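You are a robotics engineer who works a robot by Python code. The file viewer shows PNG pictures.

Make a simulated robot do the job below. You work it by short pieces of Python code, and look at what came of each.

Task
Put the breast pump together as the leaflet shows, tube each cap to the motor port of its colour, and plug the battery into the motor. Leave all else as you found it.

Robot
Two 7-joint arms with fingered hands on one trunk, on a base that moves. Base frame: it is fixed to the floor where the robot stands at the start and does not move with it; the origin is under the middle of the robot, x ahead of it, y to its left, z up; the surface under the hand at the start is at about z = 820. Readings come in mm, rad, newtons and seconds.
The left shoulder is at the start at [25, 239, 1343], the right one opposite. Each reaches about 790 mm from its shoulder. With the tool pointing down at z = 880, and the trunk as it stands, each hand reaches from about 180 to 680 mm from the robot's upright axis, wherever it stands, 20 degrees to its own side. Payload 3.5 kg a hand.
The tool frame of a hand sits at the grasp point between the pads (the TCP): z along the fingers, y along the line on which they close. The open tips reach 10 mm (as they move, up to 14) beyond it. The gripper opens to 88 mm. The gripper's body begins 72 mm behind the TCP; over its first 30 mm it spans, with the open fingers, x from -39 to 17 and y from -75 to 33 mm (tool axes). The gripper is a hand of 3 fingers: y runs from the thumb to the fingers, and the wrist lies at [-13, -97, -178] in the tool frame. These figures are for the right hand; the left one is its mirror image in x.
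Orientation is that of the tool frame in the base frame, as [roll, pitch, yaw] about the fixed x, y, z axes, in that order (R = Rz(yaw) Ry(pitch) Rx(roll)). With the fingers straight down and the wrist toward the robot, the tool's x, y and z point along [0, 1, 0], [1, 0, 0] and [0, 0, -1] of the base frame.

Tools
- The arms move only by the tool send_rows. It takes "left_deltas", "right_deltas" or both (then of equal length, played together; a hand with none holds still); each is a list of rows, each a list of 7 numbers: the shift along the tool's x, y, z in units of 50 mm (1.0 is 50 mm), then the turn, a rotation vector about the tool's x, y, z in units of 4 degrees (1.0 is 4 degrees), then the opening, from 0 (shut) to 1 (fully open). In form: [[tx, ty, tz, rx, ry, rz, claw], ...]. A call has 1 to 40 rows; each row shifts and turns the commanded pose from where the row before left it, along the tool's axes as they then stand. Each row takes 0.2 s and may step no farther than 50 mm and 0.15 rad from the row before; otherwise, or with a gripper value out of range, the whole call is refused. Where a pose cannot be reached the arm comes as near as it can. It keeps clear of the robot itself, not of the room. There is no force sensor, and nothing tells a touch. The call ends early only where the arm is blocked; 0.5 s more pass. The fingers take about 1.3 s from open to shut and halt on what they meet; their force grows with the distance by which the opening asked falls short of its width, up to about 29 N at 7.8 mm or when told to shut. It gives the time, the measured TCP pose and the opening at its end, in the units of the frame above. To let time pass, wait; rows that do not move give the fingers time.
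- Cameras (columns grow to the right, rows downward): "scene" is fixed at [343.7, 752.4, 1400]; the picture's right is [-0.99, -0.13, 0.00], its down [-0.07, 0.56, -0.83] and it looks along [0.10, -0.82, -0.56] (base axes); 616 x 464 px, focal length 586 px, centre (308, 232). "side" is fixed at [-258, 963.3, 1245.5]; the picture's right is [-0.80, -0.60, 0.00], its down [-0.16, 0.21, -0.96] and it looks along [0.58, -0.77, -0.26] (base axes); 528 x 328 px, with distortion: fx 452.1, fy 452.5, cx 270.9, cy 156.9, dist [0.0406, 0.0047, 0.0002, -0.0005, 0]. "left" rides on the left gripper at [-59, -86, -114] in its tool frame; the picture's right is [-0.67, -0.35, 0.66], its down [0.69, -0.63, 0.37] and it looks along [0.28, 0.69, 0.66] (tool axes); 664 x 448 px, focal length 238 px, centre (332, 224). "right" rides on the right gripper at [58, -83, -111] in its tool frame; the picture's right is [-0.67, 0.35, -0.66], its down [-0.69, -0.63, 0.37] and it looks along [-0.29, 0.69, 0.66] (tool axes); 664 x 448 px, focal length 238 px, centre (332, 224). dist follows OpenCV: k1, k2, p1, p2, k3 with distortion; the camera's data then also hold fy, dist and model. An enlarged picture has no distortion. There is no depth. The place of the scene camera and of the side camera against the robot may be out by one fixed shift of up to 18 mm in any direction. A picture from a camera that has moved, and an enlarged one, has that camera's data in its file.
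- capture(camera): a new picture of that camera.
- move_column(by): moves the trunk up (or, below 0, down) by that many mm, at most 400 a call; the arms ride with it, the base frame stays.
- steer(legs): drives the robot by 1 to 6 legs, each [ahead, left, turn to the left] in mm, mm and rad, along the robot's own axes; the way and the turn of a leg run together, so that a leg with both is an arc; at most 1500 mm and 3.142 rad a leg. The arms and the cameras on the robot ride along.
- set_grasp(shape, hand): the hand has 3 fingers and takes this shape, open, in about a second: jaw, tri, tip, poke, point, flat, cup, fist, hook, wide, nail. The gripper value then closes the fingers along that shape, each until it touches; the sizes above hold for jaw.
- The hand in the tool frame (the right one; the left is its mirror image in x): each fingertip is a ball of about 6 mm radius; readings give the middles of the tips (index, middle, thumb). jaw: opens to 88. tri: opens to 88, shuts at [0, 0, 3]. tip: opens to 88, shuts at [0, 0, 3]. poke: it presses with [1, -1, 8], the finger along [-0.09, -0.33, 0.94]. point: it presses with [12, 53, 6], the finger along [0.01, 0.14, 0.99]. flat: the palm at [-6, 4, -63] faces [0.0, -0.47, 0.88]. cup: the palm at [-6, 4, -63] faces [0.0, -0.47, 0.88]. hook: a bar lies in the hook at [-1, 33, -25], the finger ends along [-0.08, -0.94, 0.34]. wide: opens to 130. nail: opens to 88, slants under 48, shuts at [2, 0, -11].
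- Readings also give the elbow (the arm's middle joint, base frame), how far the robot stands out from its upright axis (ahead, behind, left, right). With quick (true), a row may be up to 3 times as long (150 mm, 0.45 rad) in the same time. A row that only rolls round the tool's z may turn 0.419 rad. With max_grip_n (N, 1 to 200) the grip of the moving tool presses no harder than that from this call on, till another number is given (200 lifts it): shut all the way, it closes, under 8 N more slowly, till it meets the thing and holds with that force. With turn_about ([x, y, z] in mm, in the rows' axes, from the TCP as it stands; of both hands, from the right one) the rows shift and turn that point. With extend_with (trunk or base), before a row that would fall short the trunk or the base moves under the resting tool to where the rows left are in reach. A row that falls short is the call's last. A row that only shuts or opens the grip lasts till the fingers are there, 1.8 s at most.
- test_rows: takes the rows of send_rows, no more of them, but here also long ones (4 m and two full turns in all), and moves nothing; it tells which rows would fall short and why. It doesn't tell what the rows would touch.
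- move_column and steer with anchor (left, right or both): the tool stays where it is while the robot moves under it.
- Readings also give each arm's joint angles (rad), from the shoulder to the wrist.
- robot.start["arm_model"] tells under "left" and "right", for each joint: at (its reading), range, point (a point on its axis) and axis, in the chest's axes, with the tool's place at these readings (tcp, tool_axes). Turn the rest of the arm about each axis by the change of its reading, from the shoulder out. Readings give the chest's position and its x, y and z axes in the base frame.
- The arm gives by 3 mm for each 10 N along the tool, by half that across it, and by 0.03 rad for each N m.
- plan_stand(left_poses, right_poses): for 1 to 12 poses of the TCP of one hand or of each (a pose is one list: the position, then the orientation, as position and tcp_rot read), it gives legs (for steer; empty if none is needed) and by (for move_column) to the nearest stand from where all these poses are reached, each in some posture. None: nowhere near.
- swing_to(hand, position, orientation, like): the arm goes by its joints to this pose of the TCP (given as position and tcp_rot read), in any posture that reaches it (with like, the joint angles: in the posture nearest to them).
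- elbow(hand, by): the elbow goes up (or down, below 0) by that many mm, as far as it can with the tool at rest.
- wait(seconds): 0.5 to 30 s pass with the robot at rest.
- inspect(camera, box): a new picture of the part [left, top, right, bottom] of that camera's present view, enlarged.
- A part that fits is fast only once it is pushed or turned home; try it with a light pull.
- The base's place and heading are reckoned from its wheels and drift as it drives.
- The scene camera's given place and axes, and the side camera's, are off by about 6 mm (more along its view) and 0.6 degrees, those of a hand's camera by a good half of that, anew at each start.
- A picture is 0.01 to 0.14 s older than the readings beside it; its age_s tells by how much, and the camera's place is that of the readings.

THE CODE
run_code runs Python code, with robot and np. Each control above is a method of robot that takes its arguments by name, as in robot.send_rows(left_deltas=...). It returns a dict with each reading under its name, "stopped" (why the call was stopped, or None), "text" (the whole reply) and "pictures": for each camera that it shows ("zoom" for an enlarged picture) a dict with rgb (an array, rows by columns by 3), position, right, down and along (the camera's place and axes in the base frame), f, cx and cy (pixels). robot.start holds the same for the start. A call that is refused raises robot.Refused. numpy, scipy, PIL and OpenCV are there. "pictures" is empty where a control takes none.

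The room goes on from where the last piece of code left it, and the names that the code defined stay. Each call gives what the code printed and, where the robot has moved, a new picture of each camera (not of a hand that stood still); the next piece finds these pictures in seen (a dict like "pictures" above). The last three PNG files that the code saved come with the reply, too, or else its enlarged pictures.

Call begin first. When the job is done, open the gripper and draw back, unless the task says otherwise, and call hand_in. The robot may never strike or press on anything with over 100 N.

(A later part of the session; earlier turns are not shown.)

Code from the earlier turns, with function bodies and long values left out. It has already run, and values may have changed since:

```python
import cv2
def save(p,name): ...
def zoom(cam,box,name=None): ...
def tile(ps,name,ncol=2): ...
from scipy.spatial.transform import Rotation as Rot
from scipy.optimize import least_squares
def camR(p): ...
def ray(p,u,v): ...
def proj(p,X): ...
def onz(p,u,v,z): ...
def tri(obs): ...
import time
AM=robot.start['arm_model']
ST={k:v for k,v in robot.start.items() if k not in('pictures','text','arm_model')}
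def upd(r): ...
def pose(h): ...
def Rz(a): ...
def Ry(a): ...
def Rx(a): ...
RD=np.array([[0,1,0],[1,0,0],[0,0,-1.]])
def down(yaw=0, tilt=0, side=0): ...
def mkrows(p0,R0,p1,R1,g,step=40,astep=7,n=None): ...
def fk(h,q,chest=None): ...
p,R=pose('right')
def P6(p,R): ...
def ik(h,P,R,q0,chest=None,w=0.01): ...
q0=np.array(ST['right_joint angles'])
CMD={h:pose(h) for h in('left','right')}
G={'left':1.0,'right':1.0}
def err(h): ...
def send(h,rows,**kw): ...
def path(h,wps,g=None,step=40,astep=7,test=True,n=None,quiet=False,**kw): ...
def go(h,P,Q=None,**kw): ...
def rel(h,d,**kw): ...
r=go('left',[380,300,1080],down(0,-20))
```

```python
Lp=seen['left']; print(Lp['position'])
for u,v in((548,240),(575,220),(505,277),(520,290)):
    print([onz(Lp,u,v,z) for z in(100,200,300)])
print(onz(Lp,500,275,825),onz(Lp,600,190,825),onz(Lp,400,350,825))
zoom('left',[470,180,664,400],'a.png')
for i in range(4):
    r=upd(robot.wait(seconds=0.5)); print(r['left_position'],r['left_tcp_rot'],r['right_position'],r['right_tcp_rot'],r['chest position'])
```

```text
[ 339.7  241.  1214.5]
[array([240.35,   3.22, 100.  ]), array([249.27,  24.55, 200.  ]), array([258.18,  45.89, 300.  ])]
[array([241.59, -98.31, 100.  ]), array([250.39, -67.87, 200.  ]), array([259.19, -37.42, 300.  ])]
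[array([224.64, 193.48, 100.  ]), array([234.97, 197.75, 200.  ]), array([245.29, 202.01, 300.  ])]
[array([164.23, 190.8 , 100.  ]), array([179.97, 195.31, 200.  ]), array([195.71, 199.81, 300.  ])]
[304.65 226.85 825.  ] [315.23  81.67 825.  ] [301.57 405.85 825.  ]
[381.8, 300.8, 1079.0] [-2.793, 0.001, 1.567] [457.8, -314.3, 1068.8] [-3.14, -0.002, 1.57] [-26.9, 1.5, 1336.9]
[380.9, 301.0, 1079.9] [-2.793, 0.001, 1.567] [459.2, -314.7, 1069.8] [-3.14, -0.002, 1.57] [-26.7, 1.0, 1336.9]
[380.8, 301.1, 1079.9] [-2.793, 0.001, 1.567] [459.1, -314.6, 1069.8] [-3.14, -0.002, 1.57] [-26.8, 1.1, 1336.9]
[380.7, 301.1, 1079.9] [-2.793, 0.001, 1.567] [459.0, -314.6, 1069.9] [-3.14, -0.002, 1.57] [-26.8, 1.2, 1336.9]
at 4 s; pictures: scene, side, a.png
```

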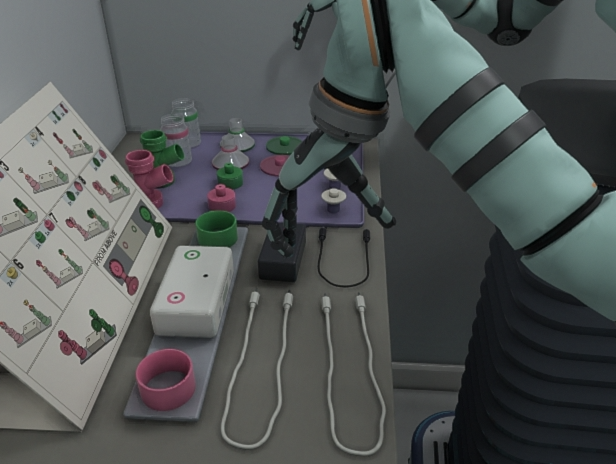

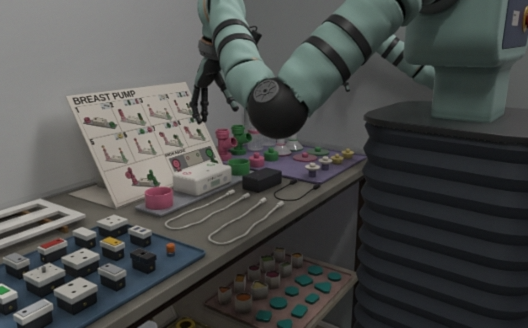

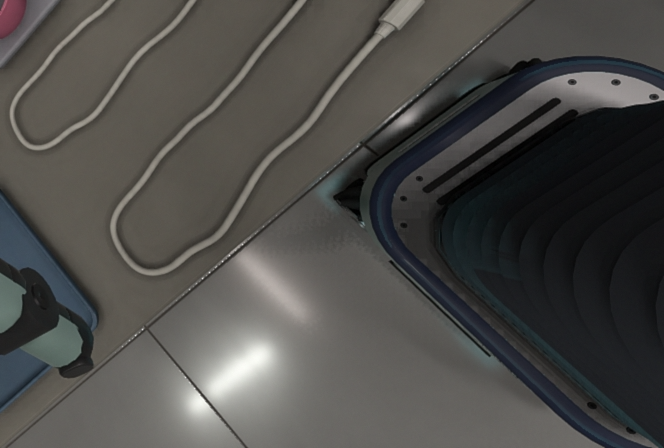

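```python
from scipy import ndimage as ndi
CAL={c:np.zeros(6) for c in('scene','side','left','right')}   # dt (cam axes, mm), rotvec (cam axes, rad)
W2O=[np.eye(3),np.zeros(3)]   # odometry -> world
def fix(p,cam,cal=None):
    c=CAL[cam] if cal is None else cal
    R=camR(p);pos=np.array(p['position'],float)+R@c[:3];R=R@Rot.from_rotvec(c[3:]).as_matrix()
    if cam in('left','right'): pos=W2O[0]@pos+W2O[1];R=W2O[0]@R
    q=dict(p);q.update(position=pos,right=R[:,0],down=R[:,1],along=R[:,2],cam=cam,raw={k:v for k,v in p.items() if k!='rgb'});return q
SZ={'scene':(616,464),'side':(528,328),'left':(664,448),'right':(664,448)}
def cap(cam): return fix(robot.capture(camera=cam)['pictures'][cam],cam)
FULL={}
def look(cam,X,half=25,full=None):
    f=full if full is not None else cap(cam)
    c=(np.array(X,float)-f['position'])@camR(f)
    if c[2]<10: return None
    u,v=proj(f,X);W,H=SZ[cam]
    if not(2<u<W-2 and 2<v<H-2): return None
    hh=max(half*f['f']*np.linalg.norm(c)/c[2]**2,H/12.);hh=min(hh,H/2);hw=hh*W/H
    u=np.clip(u,hw,W-hw);v=np.clip(v,hh,H-hh)
    box=[max(0,round(u-hw)),max(0,round(v-hh)),min(W,round(u+hw)),min(H,round(v+hh))]
    return fix(robot.inspect(camera=cam,box=[int(b) for b in box])['pictures']['zoom'],cam)
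def basis(n):
    n=np.array(n,float);n/=np.linalg.norm(n)
    a=np.array([0,-1.,0]) if abs(n[1])<.9 else np.array([1.,0,0])
    a=a-n*(a@n);a/=np.linalg.norm(a);b=np.cross(a,n);return a,b,n   # a: picture right, b: picture down
def ortho(p,X,half,res=10,n=(0,0,1)):
    a,b,n=basis(n);N=int(2*half*res)+1;g=np.linspace(-half,half,N)
    P=np.array(X,float)+g[None,:,None]*a+g[:,None,None]*b
    uv=(proj(p,P)-0.5).astype(np.float32)
    return cv2.remap(np.asarray(p['rgb']).astype(np.uint8),uv[...,0],uv[...,1],cv2.INTER_CUBIC)
def findc(p,X,r,search=8,n=(0,0,1),res=8,sign=0,dr=0.15,free_r=True):
    half=r*(1+dr)+search+2;im=ortho(p,X,half,res,n);N=im.shape[0];res=(N-1)/(2*half)
    f=cv2.GaussianBlur(im.astype(np.float32),(0,0),1.3)
    gx=np.gradient(f,axis=1);gy=np.gradient(f,axis=0)
    if sign: gx=gx.mean(2,keepdims=True);gy=gy.mean(2,keepdims=True)
    th=np.linspace(0,2*np.pi,48,endpoint=False);cs,sn=np.cos(th),np.sin(th)
    def rg(x,y):
        xi=np.clip(np.round(x).astype(int),0,N-1);yi=np.clip(np.round(y).astype(int),0,N-1)
        v=gx[yi,xi]*cs[:,None]+gy[yi,xi]*sn[:,None]
        return np.sqrt(np.maximum(sign*v[...,0],0)) if sign else np.sqrt(np.linalg.norm(v,axis=-1))
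    c0=(N-1)/2;o=np.arange(-search*res,search*res+.1,1.5);ox,oy=np.meshgrid(o,o);best=(-1,)
    for rr in np.arange(r*(1-dr),r*(1+dr)+1e-6,0.2):
        s=rg(c0+ox[...,None]+rr*res*cs,c0+oy[...,None]+rr*res*sn).mean(-1);i=np.argmax(s)
        if s.flat[i]>best[0]: best=(s.flat[i],ox.flat[i],oy.flat[i],rr*res)
    from scipy.optimize import minimize
    th2=np.linspace(0,2*np.pi,120,endpoint=False);c2,s2=np.cos(th2),np.sin(th2)
    def cost(x):
        rr=x[2] if free_r else best[3]
        co=[c0+x[1]+rr*s2,c0+x[0]+rr*c2]
        v=np.stack([ndi.map_coordinates(gx[...,k],co,order=1)*c2+ndi.map_coordinates(gy[...,k],co,order=1)*s2 for k in range(gx.shape[2])],-1)
        return -(np.sqrt(np.maximum(sign*v[:,0],0)) if sign else np.sqrt(np.linalg.norm(v,axis=-1))).mean()
    x0=np.array(best[1:]);s=minimize(cost,x0,method='Nelder-Mead',options=dict(initial_simplex=np.vstack([x0,x0+np.eye(3)]),xatol=.03,fatol=1e-4))
    x=s.x;a,b,_=basis(n);C=np.array(X,float)+(a*x[0]+b*x[1])/res;rr=x[2] if free_r else best[3]
    vis=im.copy()
    for t in th[::2]: cv2.circle(vis,(int(round(c0+x[0]+rr*np.cos(t))),int(round(c0+x[1]+rr*np.sin(t)))),1,(255,255,0),-1)
    return dict(C=C,r=rr/res,score=-s.fun,uv=proj(p,C),vis=cv2.resize(vis,(200,200),interpolation=cv2.INTER_AREA),p=p)
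LM={'pport':[590.9,196.5,897],'gport':[600.1,99,897],'mport':[568.8,142.6,897],'bat':[485.2,40.5,875],'pcap':[623.4,-131.4,872],'gcap':[625.8,-210.9,872],
    'w1':[419.2,-151.4,873],'w2':[423.9,-231.4,873],'y1':[427.4,-309.3,869],'y2':[432.4,-388,869],'pcov':[535.4,-294.6,861],'gcov':[539.3,-376.6,861]}
ims=[]
for cam in('scene','side','left','right'):
    f=cap(cam)
    for k,X in LM.items():
        p=look(cam,X,full=f)
        ims.append(cv2.resize(ortho(p,X,30,4),(130,130)) if p else np.zeros((130,130,3)))
tile(ims,'a.png',12)
```

```text
at 4 s; pictures: a.png
```

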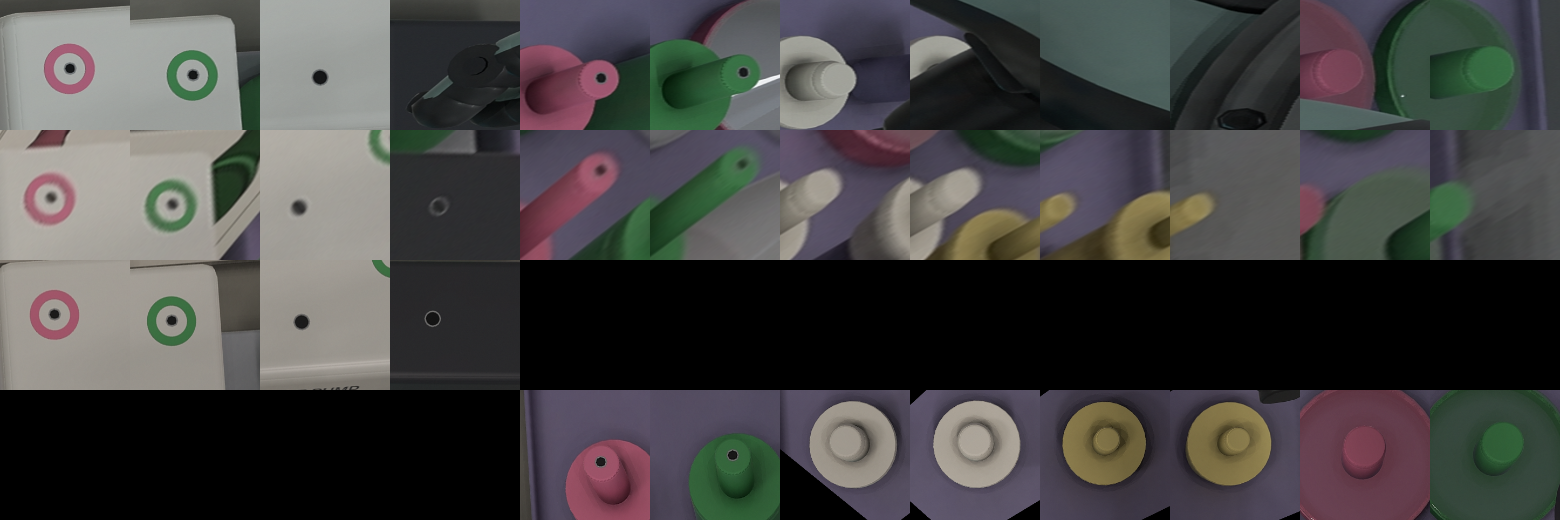

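```python
def drive(legs):
    x0,y0,h0=ST['robot x, y, heading']
    r=upd(robot.steer(legs=legs))
    x1,y1,h1=ST['robot x, y, heading'];Q=Rz(np.degrees(h1-h0))
    for h in CMD:
        CMD[h]=(Q@(CMD[h][0]-[x0,y0,0])+[x1,y1,0],Q@CMD[h][1])
    print('base',ST['robot x, y, heading'],r['stopped'],[err(h) for h in CMD]);return r
r=drive([[0,70,0.045],[25,0,0]])
print(r['text'])
```

```text
base [24.5, 67.6, 0.044] None [(array([ 4.75,  4.41, -2.3 ]), array([-0.06,  0.14, -0.16])), (array([ 0.29,  5.91, -2.6 ]), array([0.16, 0.29, 0.  ]))]
clock: 6.2
left_position: [395.8, 386.0, 1077.7]
left_tcp_rot: [-2.79, 0.001, 1.614]
left_width: 87.4
left_shape: jaw
left_fingertips: [[-5.1, 48.3, 1.7], [9.6, 49.8, 3.5], [-0.6, -50.0, 0.8]]
left_joint angles: [0.326, 0.716, -0.082, 2.089, 1.724, -2.477, 1.471]
left_elbow: [137.9, 507.4, 1132.2]
right_position: [498.9, -224.5, 1066.1]
right_tcp_rot: [-3.136, -0.005, 1.616]
right_width: 87.9
right_shape: jaw
right_fingertips: [[4.8, 49.2, 1.7], [-8.6, 49.8, 2.7], [0.2, -49.8, 1.2]]
right_joint angles: [0.278, 0.574, 0.002, 1.998, 1.101, -1.901, 0.909]
right_elbow: [166.7, -320.0, 1103.2]
trunk travel left (down, up): [-411.0, 43.0]
robot x, y, heading: [24.5, 67.6, 0.044]
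stands out: [526.0, 253.0, 503.0, 471.0]
chest position: [-0.4, 66.9, 1337.3]
chest axes: [[0.9989, 0.0449, -0.01], [-0.0448, 0.999, 0.0016], [0.01, -0.0011, 0.9999]]
at 6 s; pictures: scene, right, left, side
```

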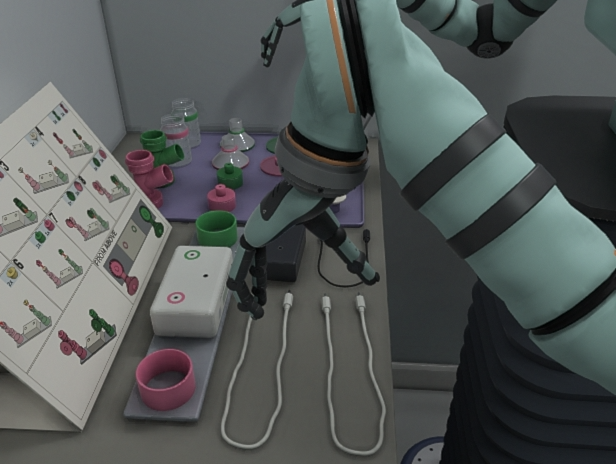

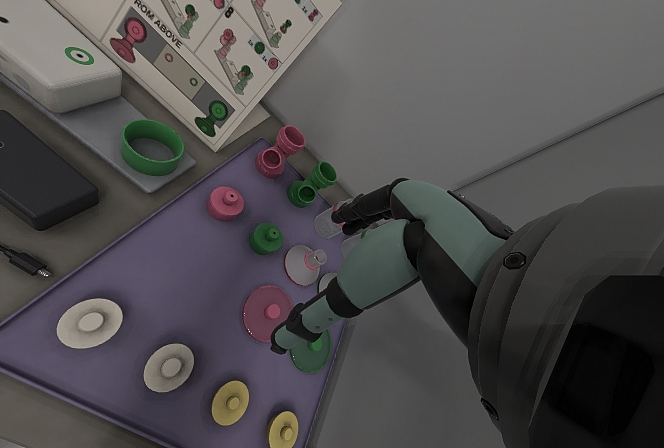

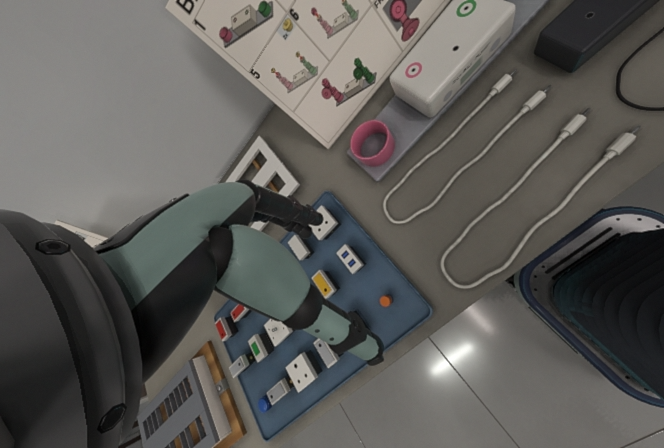

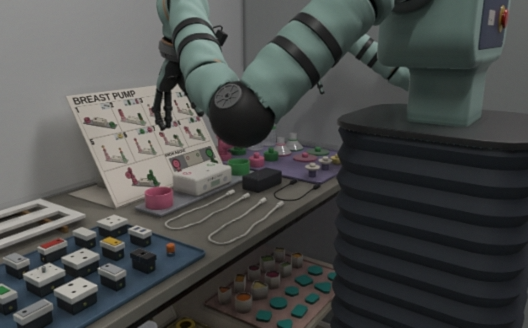

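```python
def resync(h=None):
    for k in ([h] if h else CMD): CMD[k]=pose(k)
upd(robot.wait(seconds=0.5)); resync()
LM.update(w1=[419.2,-151.4,863],w2=[423.9,-231.4,863],y1=[427.4,-309.3,857],y2=[432.4,-388,857])
for k in('pcov','gcov'): LM.pop(k)
LR={'pport':(2.3,1),'gport':(2.3,1),'mport':(3.5,1),'bat':(3.3,1),'pcap':(2.2,1),'gcap':(2.2,1),'w1':(20,-1),'w2':(20,-1),'y1':(19.5,-1),'y2':(19.5,-1)}
VIEWS=[]
def collect(cam):
    upd(robot.wait(seconds=0.6))
    f=cap(cam);v={'cam':cam,'full':f,'z':{},'cmd':CMD.get(cam),'pose':pose(cam) if cam in CMD else None}
    for k,X in LM.items():
        p=look(cam,X,30,full=f)
        if p: v['z'][k]=p
    VIEWS.append(v);return v
for P,Q in (([500,260,1040],down(-10,0)),([540,120,1020],down(-30,0)),([560,60,1050],down(-50,-10)),([470,40,1000],down(-40,10)),([480,130,980],down(10,15))):
    go('left',P,Q);v=collect('left');print(list(v['z']))
tile([v['full'] for v in VIEWS],'a.png',3)
```

```text
left at [ 499.7  259.6 1041.6] err [-0.3 -0.4  1.6] [-0.06 -0.02  0.27] w 87.4 elb [181.0, 418.4, 1097.5]
['pport', 'gport', 'mport', 'bat']
left at [ 539.5  119.3 1022.7] err [-0.5 -0.7  2.7] [ 0.15 -0.19  0.1 ] w 87.4 elb [240.4, 346.8, 1121.6]
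['pport', 'gport', 'mport', 'bat', 'pcap', 'gcap']
left at [ 560.2   59.2 1052.4] err [ 0.2 -0.8  2.4] [-0.01 -0.16  0.11] w 87.4 elb [306.4, 306.2, 1207.7]
['pport', 'gport', 'mport', 'bat', 'pcap', 'gcap', 'w1', 'w2', 'y1']
left at [ 468.7   41.1 1000.9] err [-1.3  1.1  0.9] [0.16 0.01 0.25] w 87.4 elb [215.3, 360.7, 1104.6]
['pport', 'gport', 'mport', 'bat', 'pcap', 'gcap', 'w1', 'w2', 'y1', 'y2']
left at [479.2 129.1 982.9] err [-0.8 -0.9  2.9] [ 0.05  0.02 -0.08] w 87.4 elb [160.6, 335.7, 1065.2]
['pport', 'gport', 'mport', 'bat', 'pcap']
at 18 s; pictures: scene, right, left, side, a.png
```

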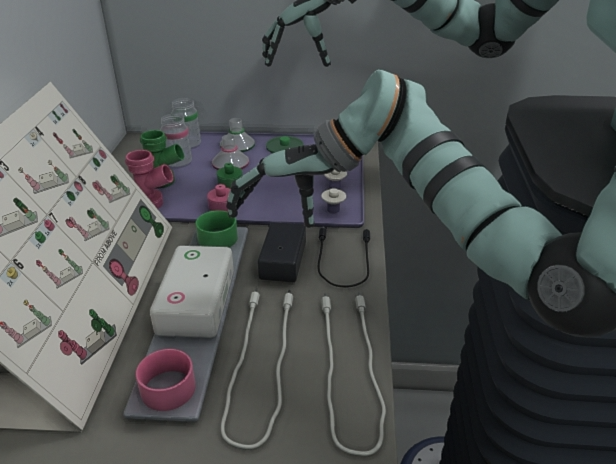

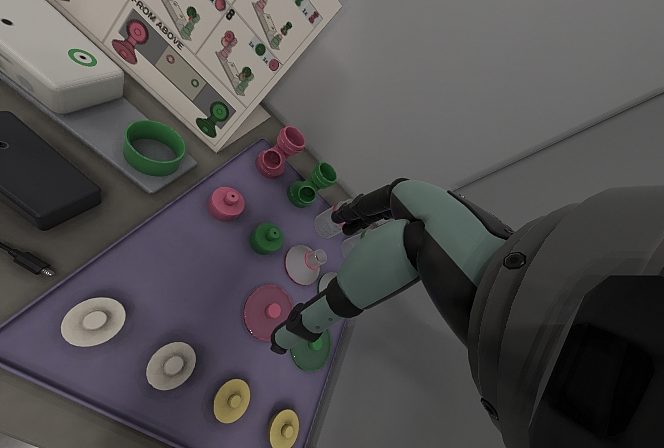

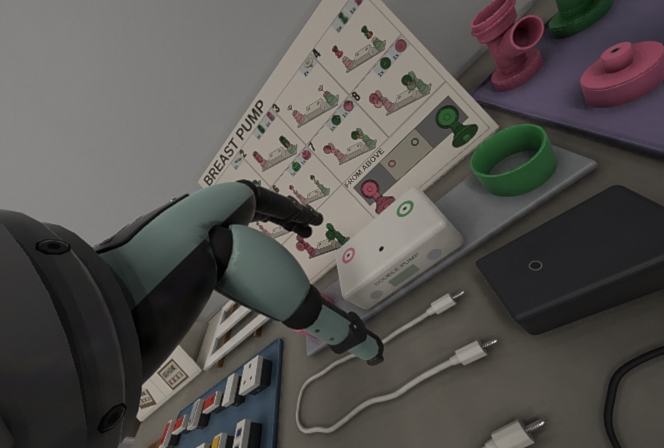

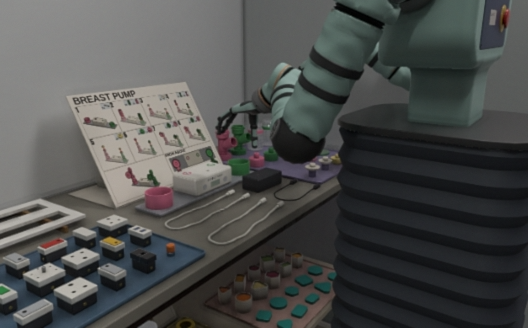

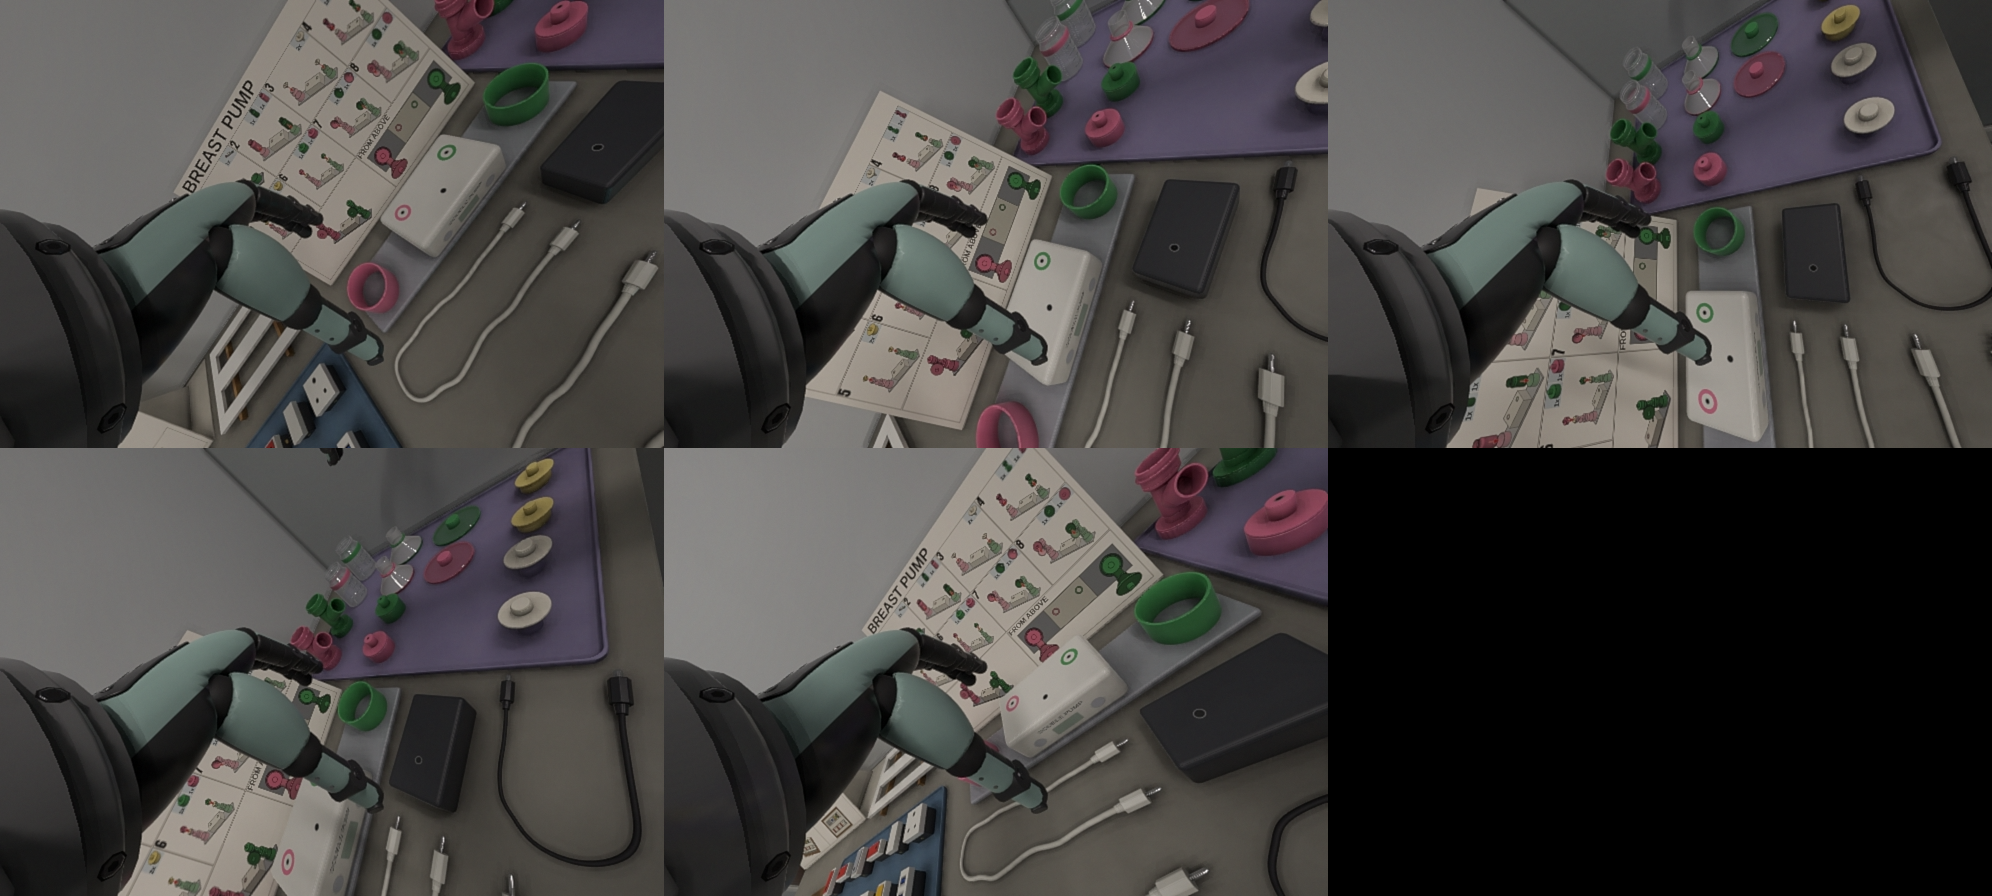

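```python
go('left',[400,400,1060],down(10,10))
go('left',[230,560,1000],down(40,10))
go('left',[130,520,760],down(20,10))
print(ST['left_joint angles'],ST['stands out'])
```

```text
left at [ 398.9  400.4 1059.2] err [-1.1  0.4 -0.8] [-0.43  0.15 -0.19] w 87.4 elb [36.8, 536.1, 1134.3]
left at [ 228.6  558.7 1002.7] err [-1.4 -1.3  2.7] [-0.35  0.15  0.  ] w 87.4 elb [-159.7, 503.9, 1187.0]
left at [132.1 520.2 761.6] err [2.1 0.2 1.6] [-0.07  0.03  0.12] w 87.4 elb [-175.1, 415.8, 1128.8]
[-0.744, 0.452, -0.014, 1.56, -0.328, -0.052, 0.932] [521.0, 253.0, 477.0, 469.0]
at 25 s; pictures: scene, left, side
```

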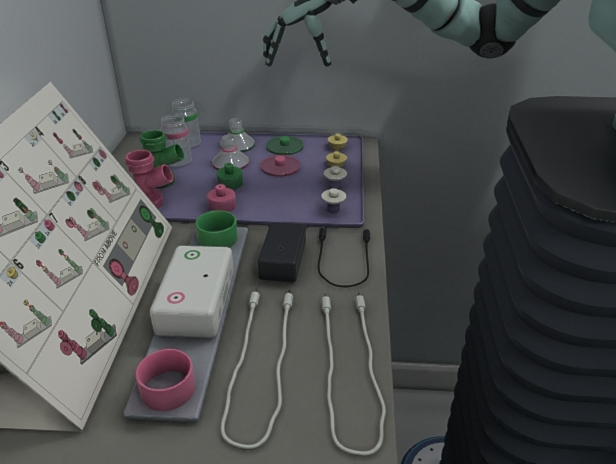

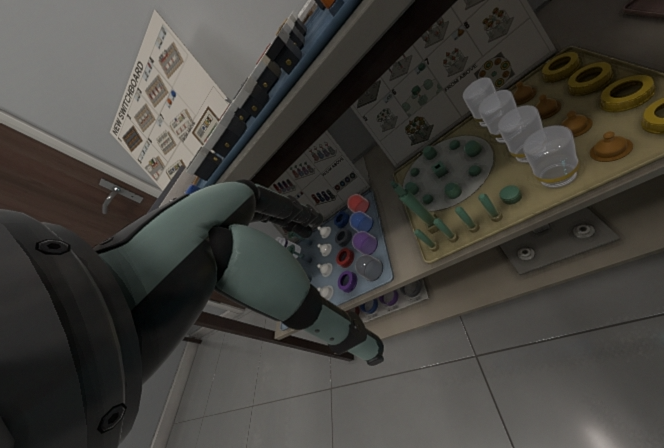

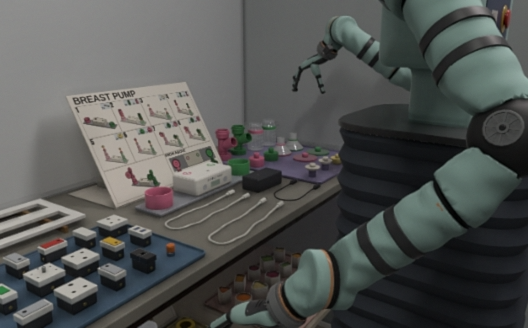

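```python
go('left',[85,520,740],down(20,10))
collect('scene');collect('side')
for P,Q in (([520,-230,1010],down(0,0)),([540,-140,1030],down(30,-5)),([520,-30,1000],down(10,0)),([470,60,1000],down(30,10)),([480,-120,990],down(15,-15)),([560,-280,1020],down(-10,5))):
    go('right',P,Q);v=collect('right');print(list(v['z']),ST['right_joint angles'])
tile([v['full'] for v in VIEWS[-6:]],'a.png',3)
```

```text
left at [ 84.8 518.6 742.1] err [-0.2 -1.4  2.1] [ 0.02 -0.06  0.01] w 87.4 elb [-186.4, 389.9, 1127.4]
right at [ 520.7 -228.8 1010.9] err [0.7 1.2 0.9] [-0.29 -0.15  0.3 ] w 87.9 elb [157.4, -306.2, 1094.5]
['pcap', 'gcap', 'w1', 'w2'] [0.262, 0.529, -0.054, 1.819, 0.894, -1.642, 0.777]
right at [ 539.4 -138.4 1032.8] err [-0.6  1.6  2.8] [-0.27  0.    0.03] w 87.9 elb [222.6, -291.4, 1121.7]
['pport', 'gport', 'mport', 'bat', 'pcap', 'gcap', 'w1'] [0.499, 0.525, -0.206, 1.665, 1.229, -1.735, 0.464]
right at [ 516.9  -28.3 1000.2] err [-3.1  1.7  0.2] [-0.2  -0.19  0.1 ] w 87.9 elb [197.9, -209.0, 1078.2]
['pport', 'gport', 'mport', 'bat', 'pcap', 'gcap'] [0.422, 0.243, -0.393, 1.763, 0.667, -1.712, 0.951]
right at [ 468.3   62.3 1003. ] err [-1.7  2.3  3. ] [-0.3  -0.05 -0.08] w 87.9 elb [180.6, -212.0, 1067.9]
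['pport', 'gport', 'mport', 'bat', 'pcap'] [0.36, 0.25, -0.602, 1.887, 0.586, -1.442, 0.752]
right at [ 480.  -118.9  994.1] err [0.  1.1 4.1] [-0.32  0.08  0.19] w 87.9 elb [197.5, -273.4, 1096.7]
['gport', 'mport', 'bat', 'pcap', 'gcap', 'w1', 'w2'] [0.398, 0.436, -0.279, 1.791, 1.127, -1.993, 0.915]
right at [ 559.5 -278.  1020.9] err [-0.5  2.   0.9] [-0.23  0.02 -0.13] w 87.9 elb [177.1, -322.6, 1109.6]
['pcap', 'gcap'] [0.321, 0.588, -0.044, 1.684, 0.777, -1.503, 0.852]
at 40 s; pictures: scene, right, left, side, a.png
```

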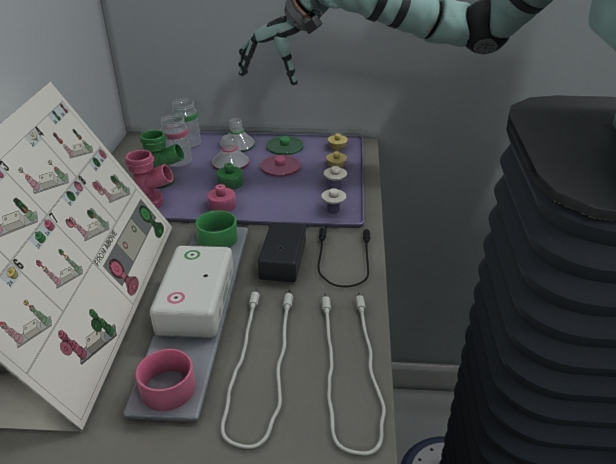

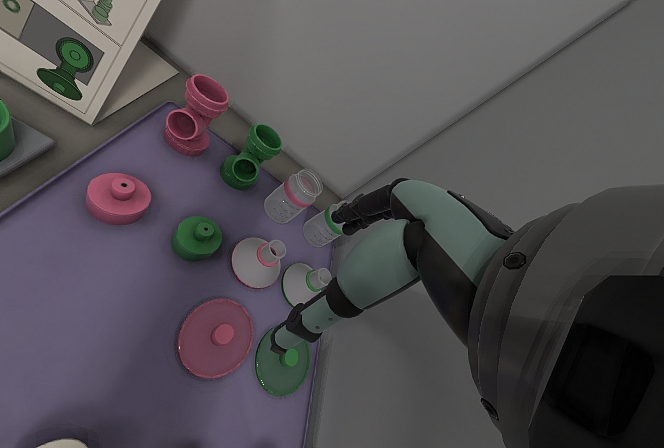

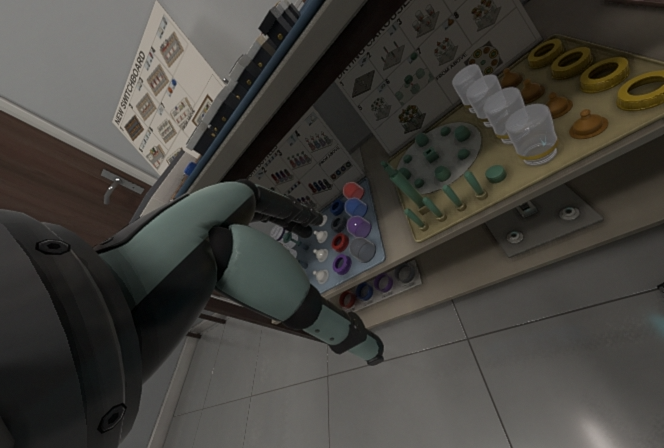

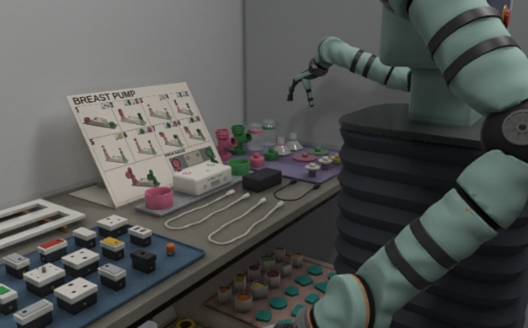

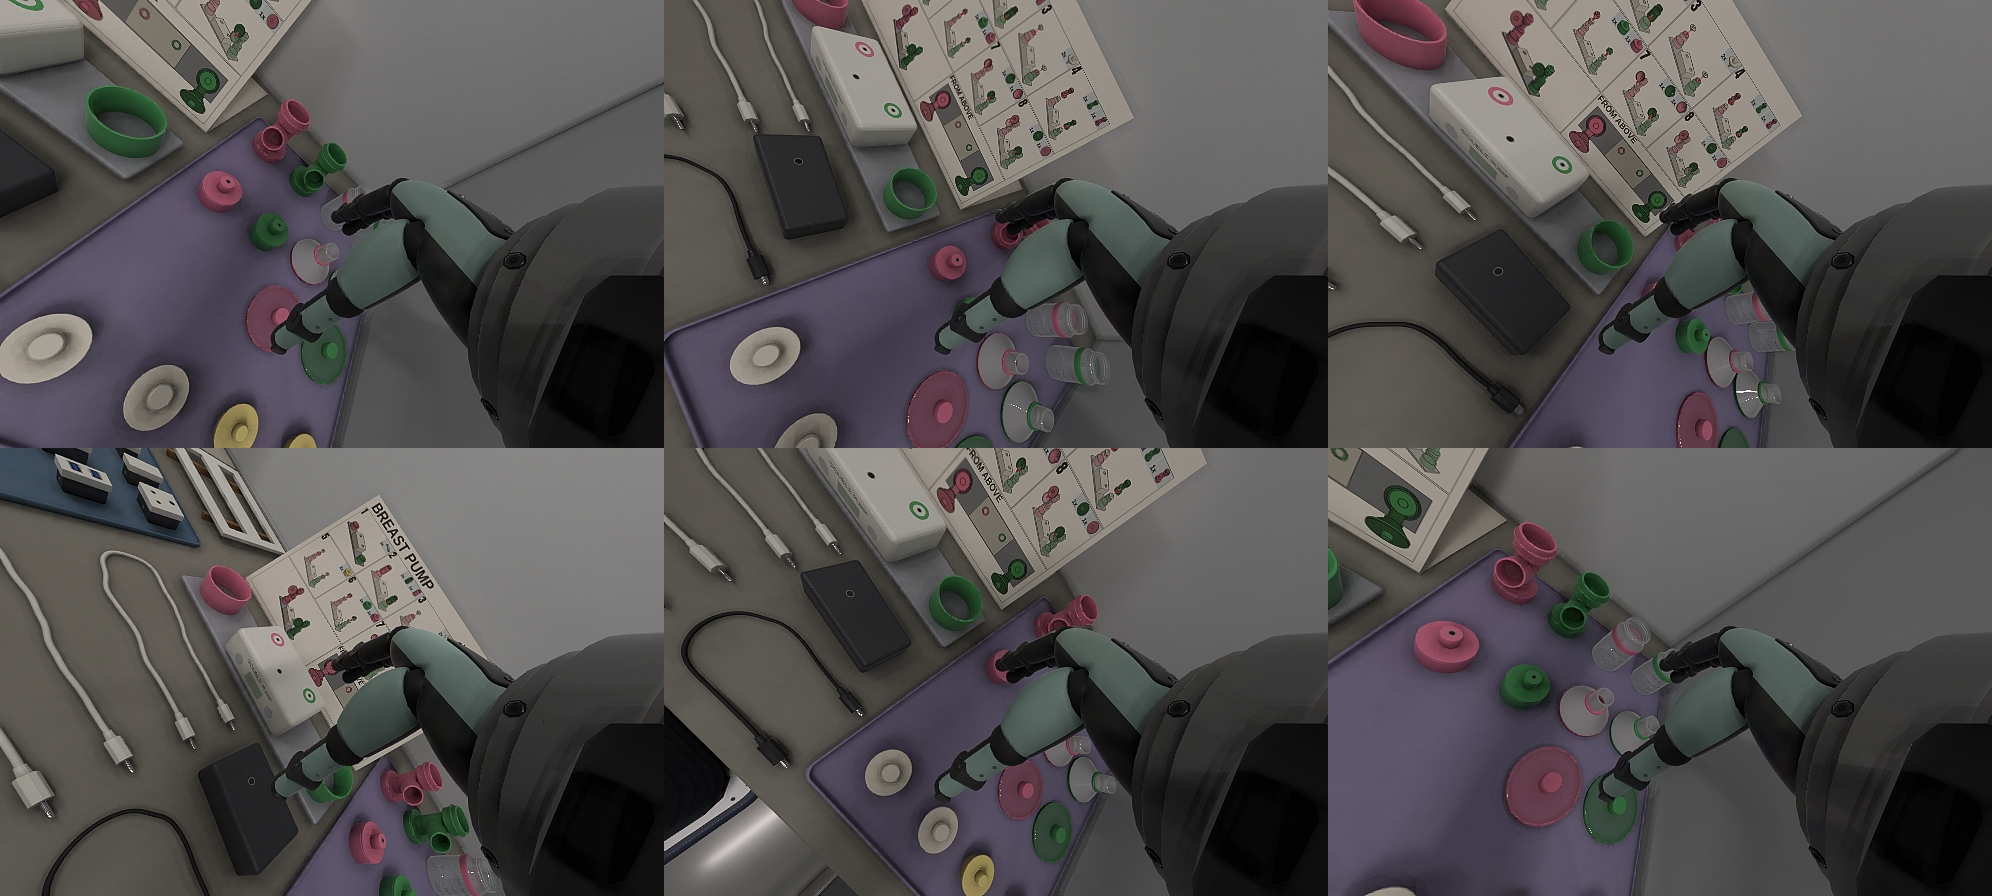

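```python
def refix(p): 
    q=dict(p['raw']);q['rgb']=p['rgb'];return fix(q,p['cam'])
def detect(search):
    ims=[]
    for v in VIEWS:
        v['d']={}
        for k in LM:
            if k in v['z']:
                d=findc(refix(v['z'][k]),LM[k],LR[k][0],search if v['cam'] in CMD else search*1.5,sign=LR[k][1],dr=0.08,res=6);v['d'][k]=d
                im=cv2.resize(d['vis'],(110,110),interpolation=cv2.INTER_AREA);cv2.putText(im,'%.1f %.1f'%(d['score'],d['r']),(2,12),0,.4,(0,255,255));ims.append(im)
            else: ims.append(np.zeros((110,110,3)))
    tile(ims,'a.png',len(LM))
t=time.time();detect(16);print(time.time()-t)
```

```text
20.73981738090515
at 40 s; pictures: a.png
```

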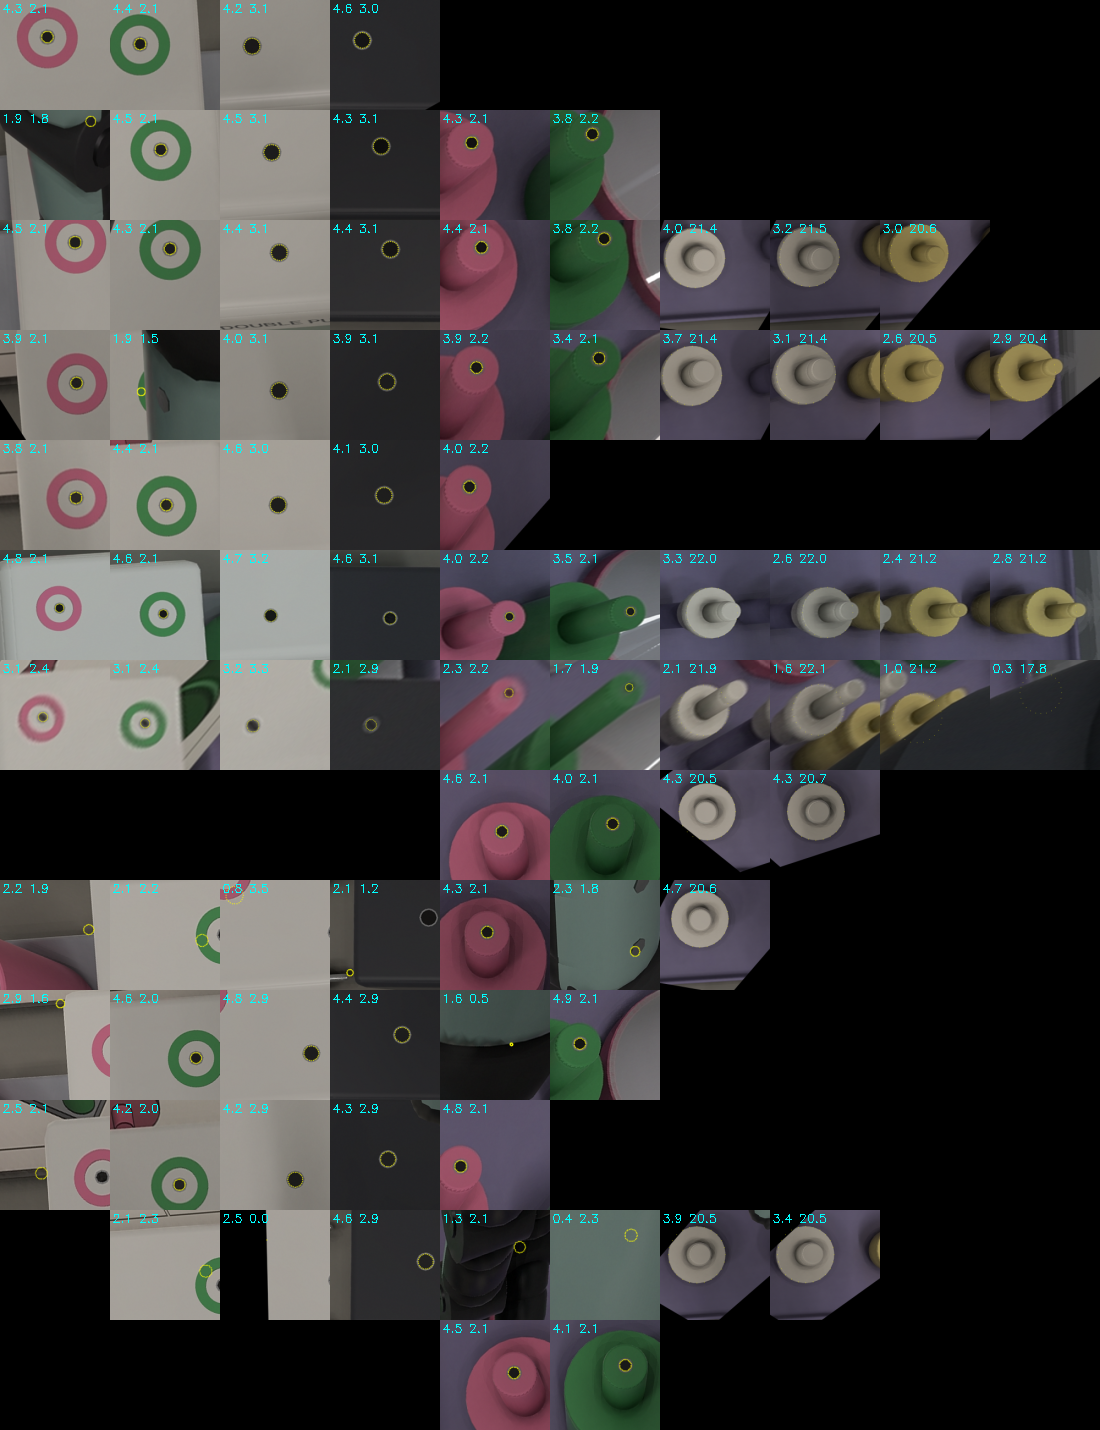

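```python
CAMS=['scene','side','left','right']
def good(v,k,d):
    thr={'scene':2.3,'side':1.55}.get(v['cam'],3.2 if k[0] not in'wy' else 2.5)
    return d['score']>thr and abs(d['r']/LR[k][0]-1)<0.17
def bundle():
    keys=list(LM);nv=len(VIEWS)
    obs=[(i,k,d['uv'],v['z'][k]['raw']) for i,v in enumerate(VIEWS) for k,d in v['d'].items() if good(v,k,d)]
    pre=[(camR(o[3]),np.array(o[3]['position'],float)) for o in obs]
    def f(x,ret=False):
        cal=x[:24].reshape(4,6);X=x[24:24+3*len(keys)].reshape(-1,3);nz=x[24+3*len(keys):].reshape(nv,6);res=[]
        cR=Rot.from_rotvec(cal[:,3:]).as_matrix();nR=Rot.from_rotvec(nz[:,3:]).as_matrix()
        for (i,k,uv,raw),(R,pos) in zip(obs,pre):
            cam=VIEWS[i]['cam'];j=CAMS.index(cam)
            pos=pos+R@cal[j,:3];R=R@cR[j]
            if cam in CMD:
                t=VIEWS[i]['pose'][0];pos=t+nz[i,:3]+nR[i]@(pos-t);R=nR[i]@R
            c=(X[keys.index(k)]-pos)@R
            e=(np.array([raw['cx'],raw['cy']])+raw['f']*c[:2]/c[2]-uv)*c[2]/raw['f']
            res.append(e)
        if ret: return res
        wt=np.array([0.3 if o[1][0] in 'wy' else 0.12 for o in obs])
        pr=[cal[:2,:3].ravel()/15,cal[:2,3:].ravel()/.015,cal[2:,:3].ravel()/3,cal[2:,3:].ravel()/.006,nz[:,:3].ravel()/.9,nz[:,3:].ravel()/.0022]
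        return np.concatenate([(np.array(res)/wt[:,None]).ravel()]+pr)
    x0=np.r_[np.array([CAL[c] for c in CAMS]).ravel(),np.array([LM[k] for k in keys],float).ravel(),np.zeros(nv*6)]
    s=least_squares(f,x0,x_scale='jac');x=s.x
    for j,c in enumerate(CAMS): CAL[c]=x[6*j:6*j+6];print(c,CAL[c][:3],np.degrees(CAL[c][3:]))
    for j,k in enumerate(keys): LM[k]=x[24+3*j:27+3*j];print(k,LM[k])
    res=f(x,True);print('rms',np.sqrt(np.mean(np.square(res))),[(o[0],o[1],e.round(2)) for o,e in zip(obs,res) if np.linalg.norm(e)>.35])
    nz=x[24+3*len(keys):].reshape(nv,6)
    for v,z in zip(VIEWS,nz):
        v['nz']=z
        if v['cam'] in CMD: print(v['cam'],z[:3],np.degrees(z[3:]),' true-cmd',v['pose'][0]+z[:3]-v['cmd'][0])
bundle()
LR.update(pport=(2.1,1),gport=(2.1,1),mport=(3.0,1),bat=(3.0,1),pcap=(2.1,1),gcap=(2.1,1),w1=(21,-1),w2=(21,-1),y1=(20.3,-1),y2=(20.3,-1))
detect(4);bundle()
```

```text
scene [-5.12 12.83 -3.42] [-0.07 -0.41  0.2 ]
side [-4.66 13.05 -5.5 ] [ 0.01  0.13 -0.26]
left [4.95 2.13 2.13] [0.18 0.53 0.08]
right [ 1.35 -0.27 -8.07] [ 0.15 -0.21  0.18]
pport [604.32 194.17 877.51]
gport [610.89  98.13 877.59]
mport [577.6  144.1  877.52]
bat [490.64  37.43 856.56]
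pcap [ 629.05 -128.83  861.76]
gcap [ 634.36 -213.96  861.82]
w1 [ 423.79 -141.38  850.19]
w2 [ 429.03 -226.33  850.32]
y1 [ 434.29 -311.52  839.38]
y2 [ 439.5  -396.59  839.47]
rms 0.024615164215288098 []
left [ 0.07 -0.54  0.41] [-0.05 -0.02 -0.03]  true-cmd [-0.23 -0.94  2.01]
left [-0.22  0.28  0.31] [-0.03  0.01 -0.05]  true-cmd [-0.52 -0.42  2.91]
left [-0.21 -0.42 -0.54] [ 0.03 -0.02  0.01]  true-cmd [ 0.39 -1.22  1.36]
left [0.14 0.6  0.06] [0.02 0.04 0.01]  true-cmd [-1.36  2.    1.16]
left [ 0.19  0.2  -0.78] [ 0.02 -0.    0.02]  true-cmd [-0.51 -0.8   1.92]
right [ 0.4  -0.47  0.07] [-0.03 -0.02  0.  ]  true-cmd [1.2  0.73 0.67]
right [-0.38 -0.6   0.  ] [-0.03  0.02 -0.07]  true-cmd [-1.08  0.9   2.7 ]
right [-0.13 -0.35  0.48] [-0.02 -0.01  0.02]  true-cmd [-3.33  0.95  0.88]
right [-0.24  0.46 -0.17] [0.05 0.02 0.03]  true-cmd [-1.84  2.56  2.83]
right [ 0.18 -0.24  0.5 ] [ 0.   -0.01  0.04]  true-cmd [0.18 0.86 4.3 ]
right [ 0.19  1.01 -0.26] [ 0.05 -0.    0.  ]  true-cmd [-0.41  3.01  0.74]
scene [-4.85 12.74 -3.45] [-0.07 -0.42  0.22]
side [-4.58 13.16 -5.27] [ 0.02  0.13 -0.26]
left [5.   2.11 2.07] [0.18 0.52 0.08]
right [ 1.48 -0.27 -8.09] [ 0.16 -0.22  0.2 ]
pport [604.31 194.13 877.6 ]
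gport [610.86  98.1  877.7 ]
mport [577.57 144.07 877.62]
bat [490.63  37.41 856.65]
pcap [ 629.03 -128.81  861.89]
gcap [ 634.33 -213.91  861.96]
w1 [ 423.8  -141.32  850.27]
w2 [ 429.03 -226.28  850.4 ]
y1 [ 434.3  -311.45  839.47]
y2 [ 439.52 -396.48  839.57]
rms 0.025135154395461316 []
left [ 0.05 -0.54  0.44] [-0.05 -0.01 -0.03]  true-cmd [-0.25 -0.94  2.04]
left [-0.24  0.26  0.33] [-0.02  0.01 -0.05]  true-cmd [-0.54 -0.44  2.93]
left [-0.23 -0.42 -0.55] [ 0.03 -0.02  0.01]  true-cmd [ 0.37 -1.22  1.35]
left [0.16 0.58 0.03] [0.02 0.04 0.  ]  true-cmd [-1.34  1.98  1.13]
left [ 0.19  0.23 -0.79] [ 0.01 -0.01  0.02]  true-cmd [-0.51 -0.77  1.91]
right [ 0.39 -0.43  0.1 ] [-0.03 -0.02 -0.  ]  true-cmd [1.19 0.77 0.7 ]
right [-0.3  -0.73  0.  ] [ 0.03  0.03 -0.09]  true-cmd [-1.    0.77  2.7 ]
right [-0.16 -0.34  0.5 ] [-0.03 -0.02  0.03]  true-cmd [-3.36  0.96  0.9 ]
right [-0.27  0.45 -0.13] [0.04 0.02 0.04]  true-cmd [-1.87  2.55  2.87]
right [ 0.21 -0.16  0.39] [-0.02  0.01  0.04]  true-cmd [0.21 0.94 4.19]
right [ 0.19  1.02 -0.26] [ 0.05 -0.    0.01]  true-cmd [-0.41  3.02  0.74]
at 40 s; pictures: a.png
```

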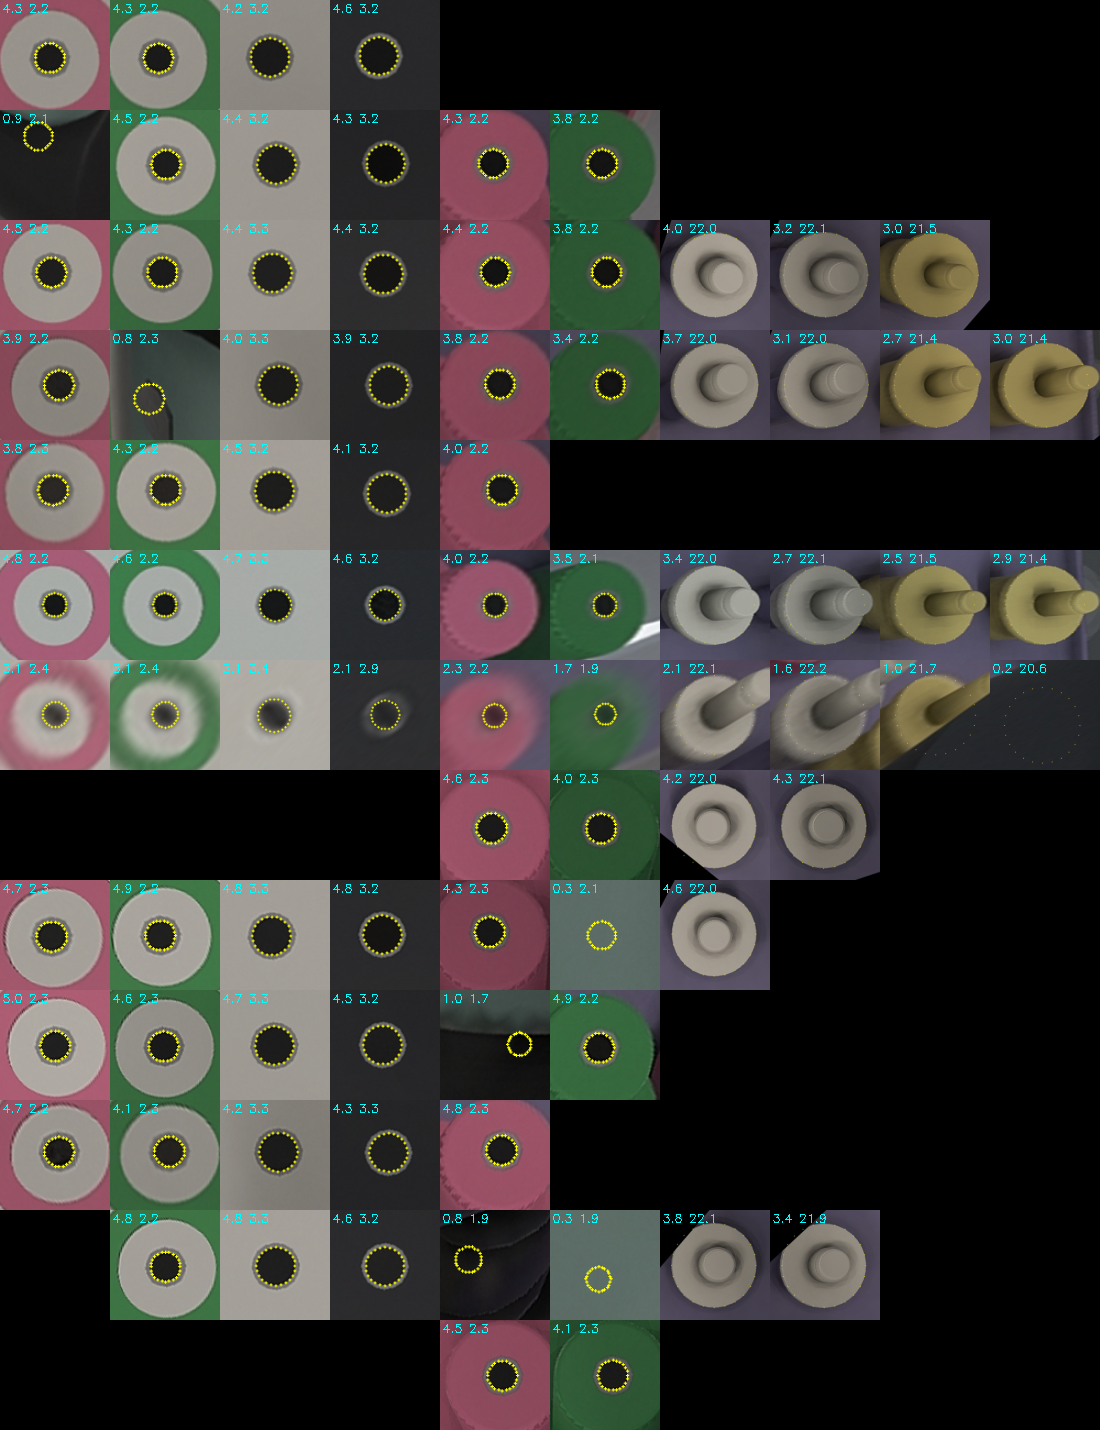

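```python
def wpose(h):
    p,R=pose(h);return W2O[0]@p+W2O[1],W2O[0]@R
def tips(h):
    p,R=wpose(h);return p+np.array(ST[h+'_fingertips'])@R.T
def circ(C,r,n=(0,0,1),N=72):
    a,b,n=basis(n);t=np.linspace(0,2*np.pi,N,endpoint=False)
    return np.array(C,float)+r*(np.cos(t)[:,None]*a+np.sin(t)[:,None]*b)
def draw(p,curves,col=(255,255,0),gain=1.0):
    im=np.clip(np.asarray(p['rgb'],float)*gain,0,255).astype(np.uint8).copy()
    for c in curves:
        for u,v in np.atleast_2d(proj(p,c)):
            if abs(u)<1e4 and abs(v)<1e4: cv2.circle(im,(int((u-.5)*16),int((v-.5)*16)),10,col,-1,cv2.LINE_AA,4)
    return im
def ball(p,C,r=6): return circ(C,r,np.array(C)-p['position'],24)
upd(robot.wait(seconds=.5))
ims=[]
for cam in('scene','side','right'):
    p=look(cam,wpose('right')[0],70 if cam!='right' else 60)
    ims.append(draw(p,[ball(p,t) for t in tips('right')],gain=1.5))
tile(ims,'a.png',2)
```

```text
at 40 s; pictures: scene, side, a.png
```

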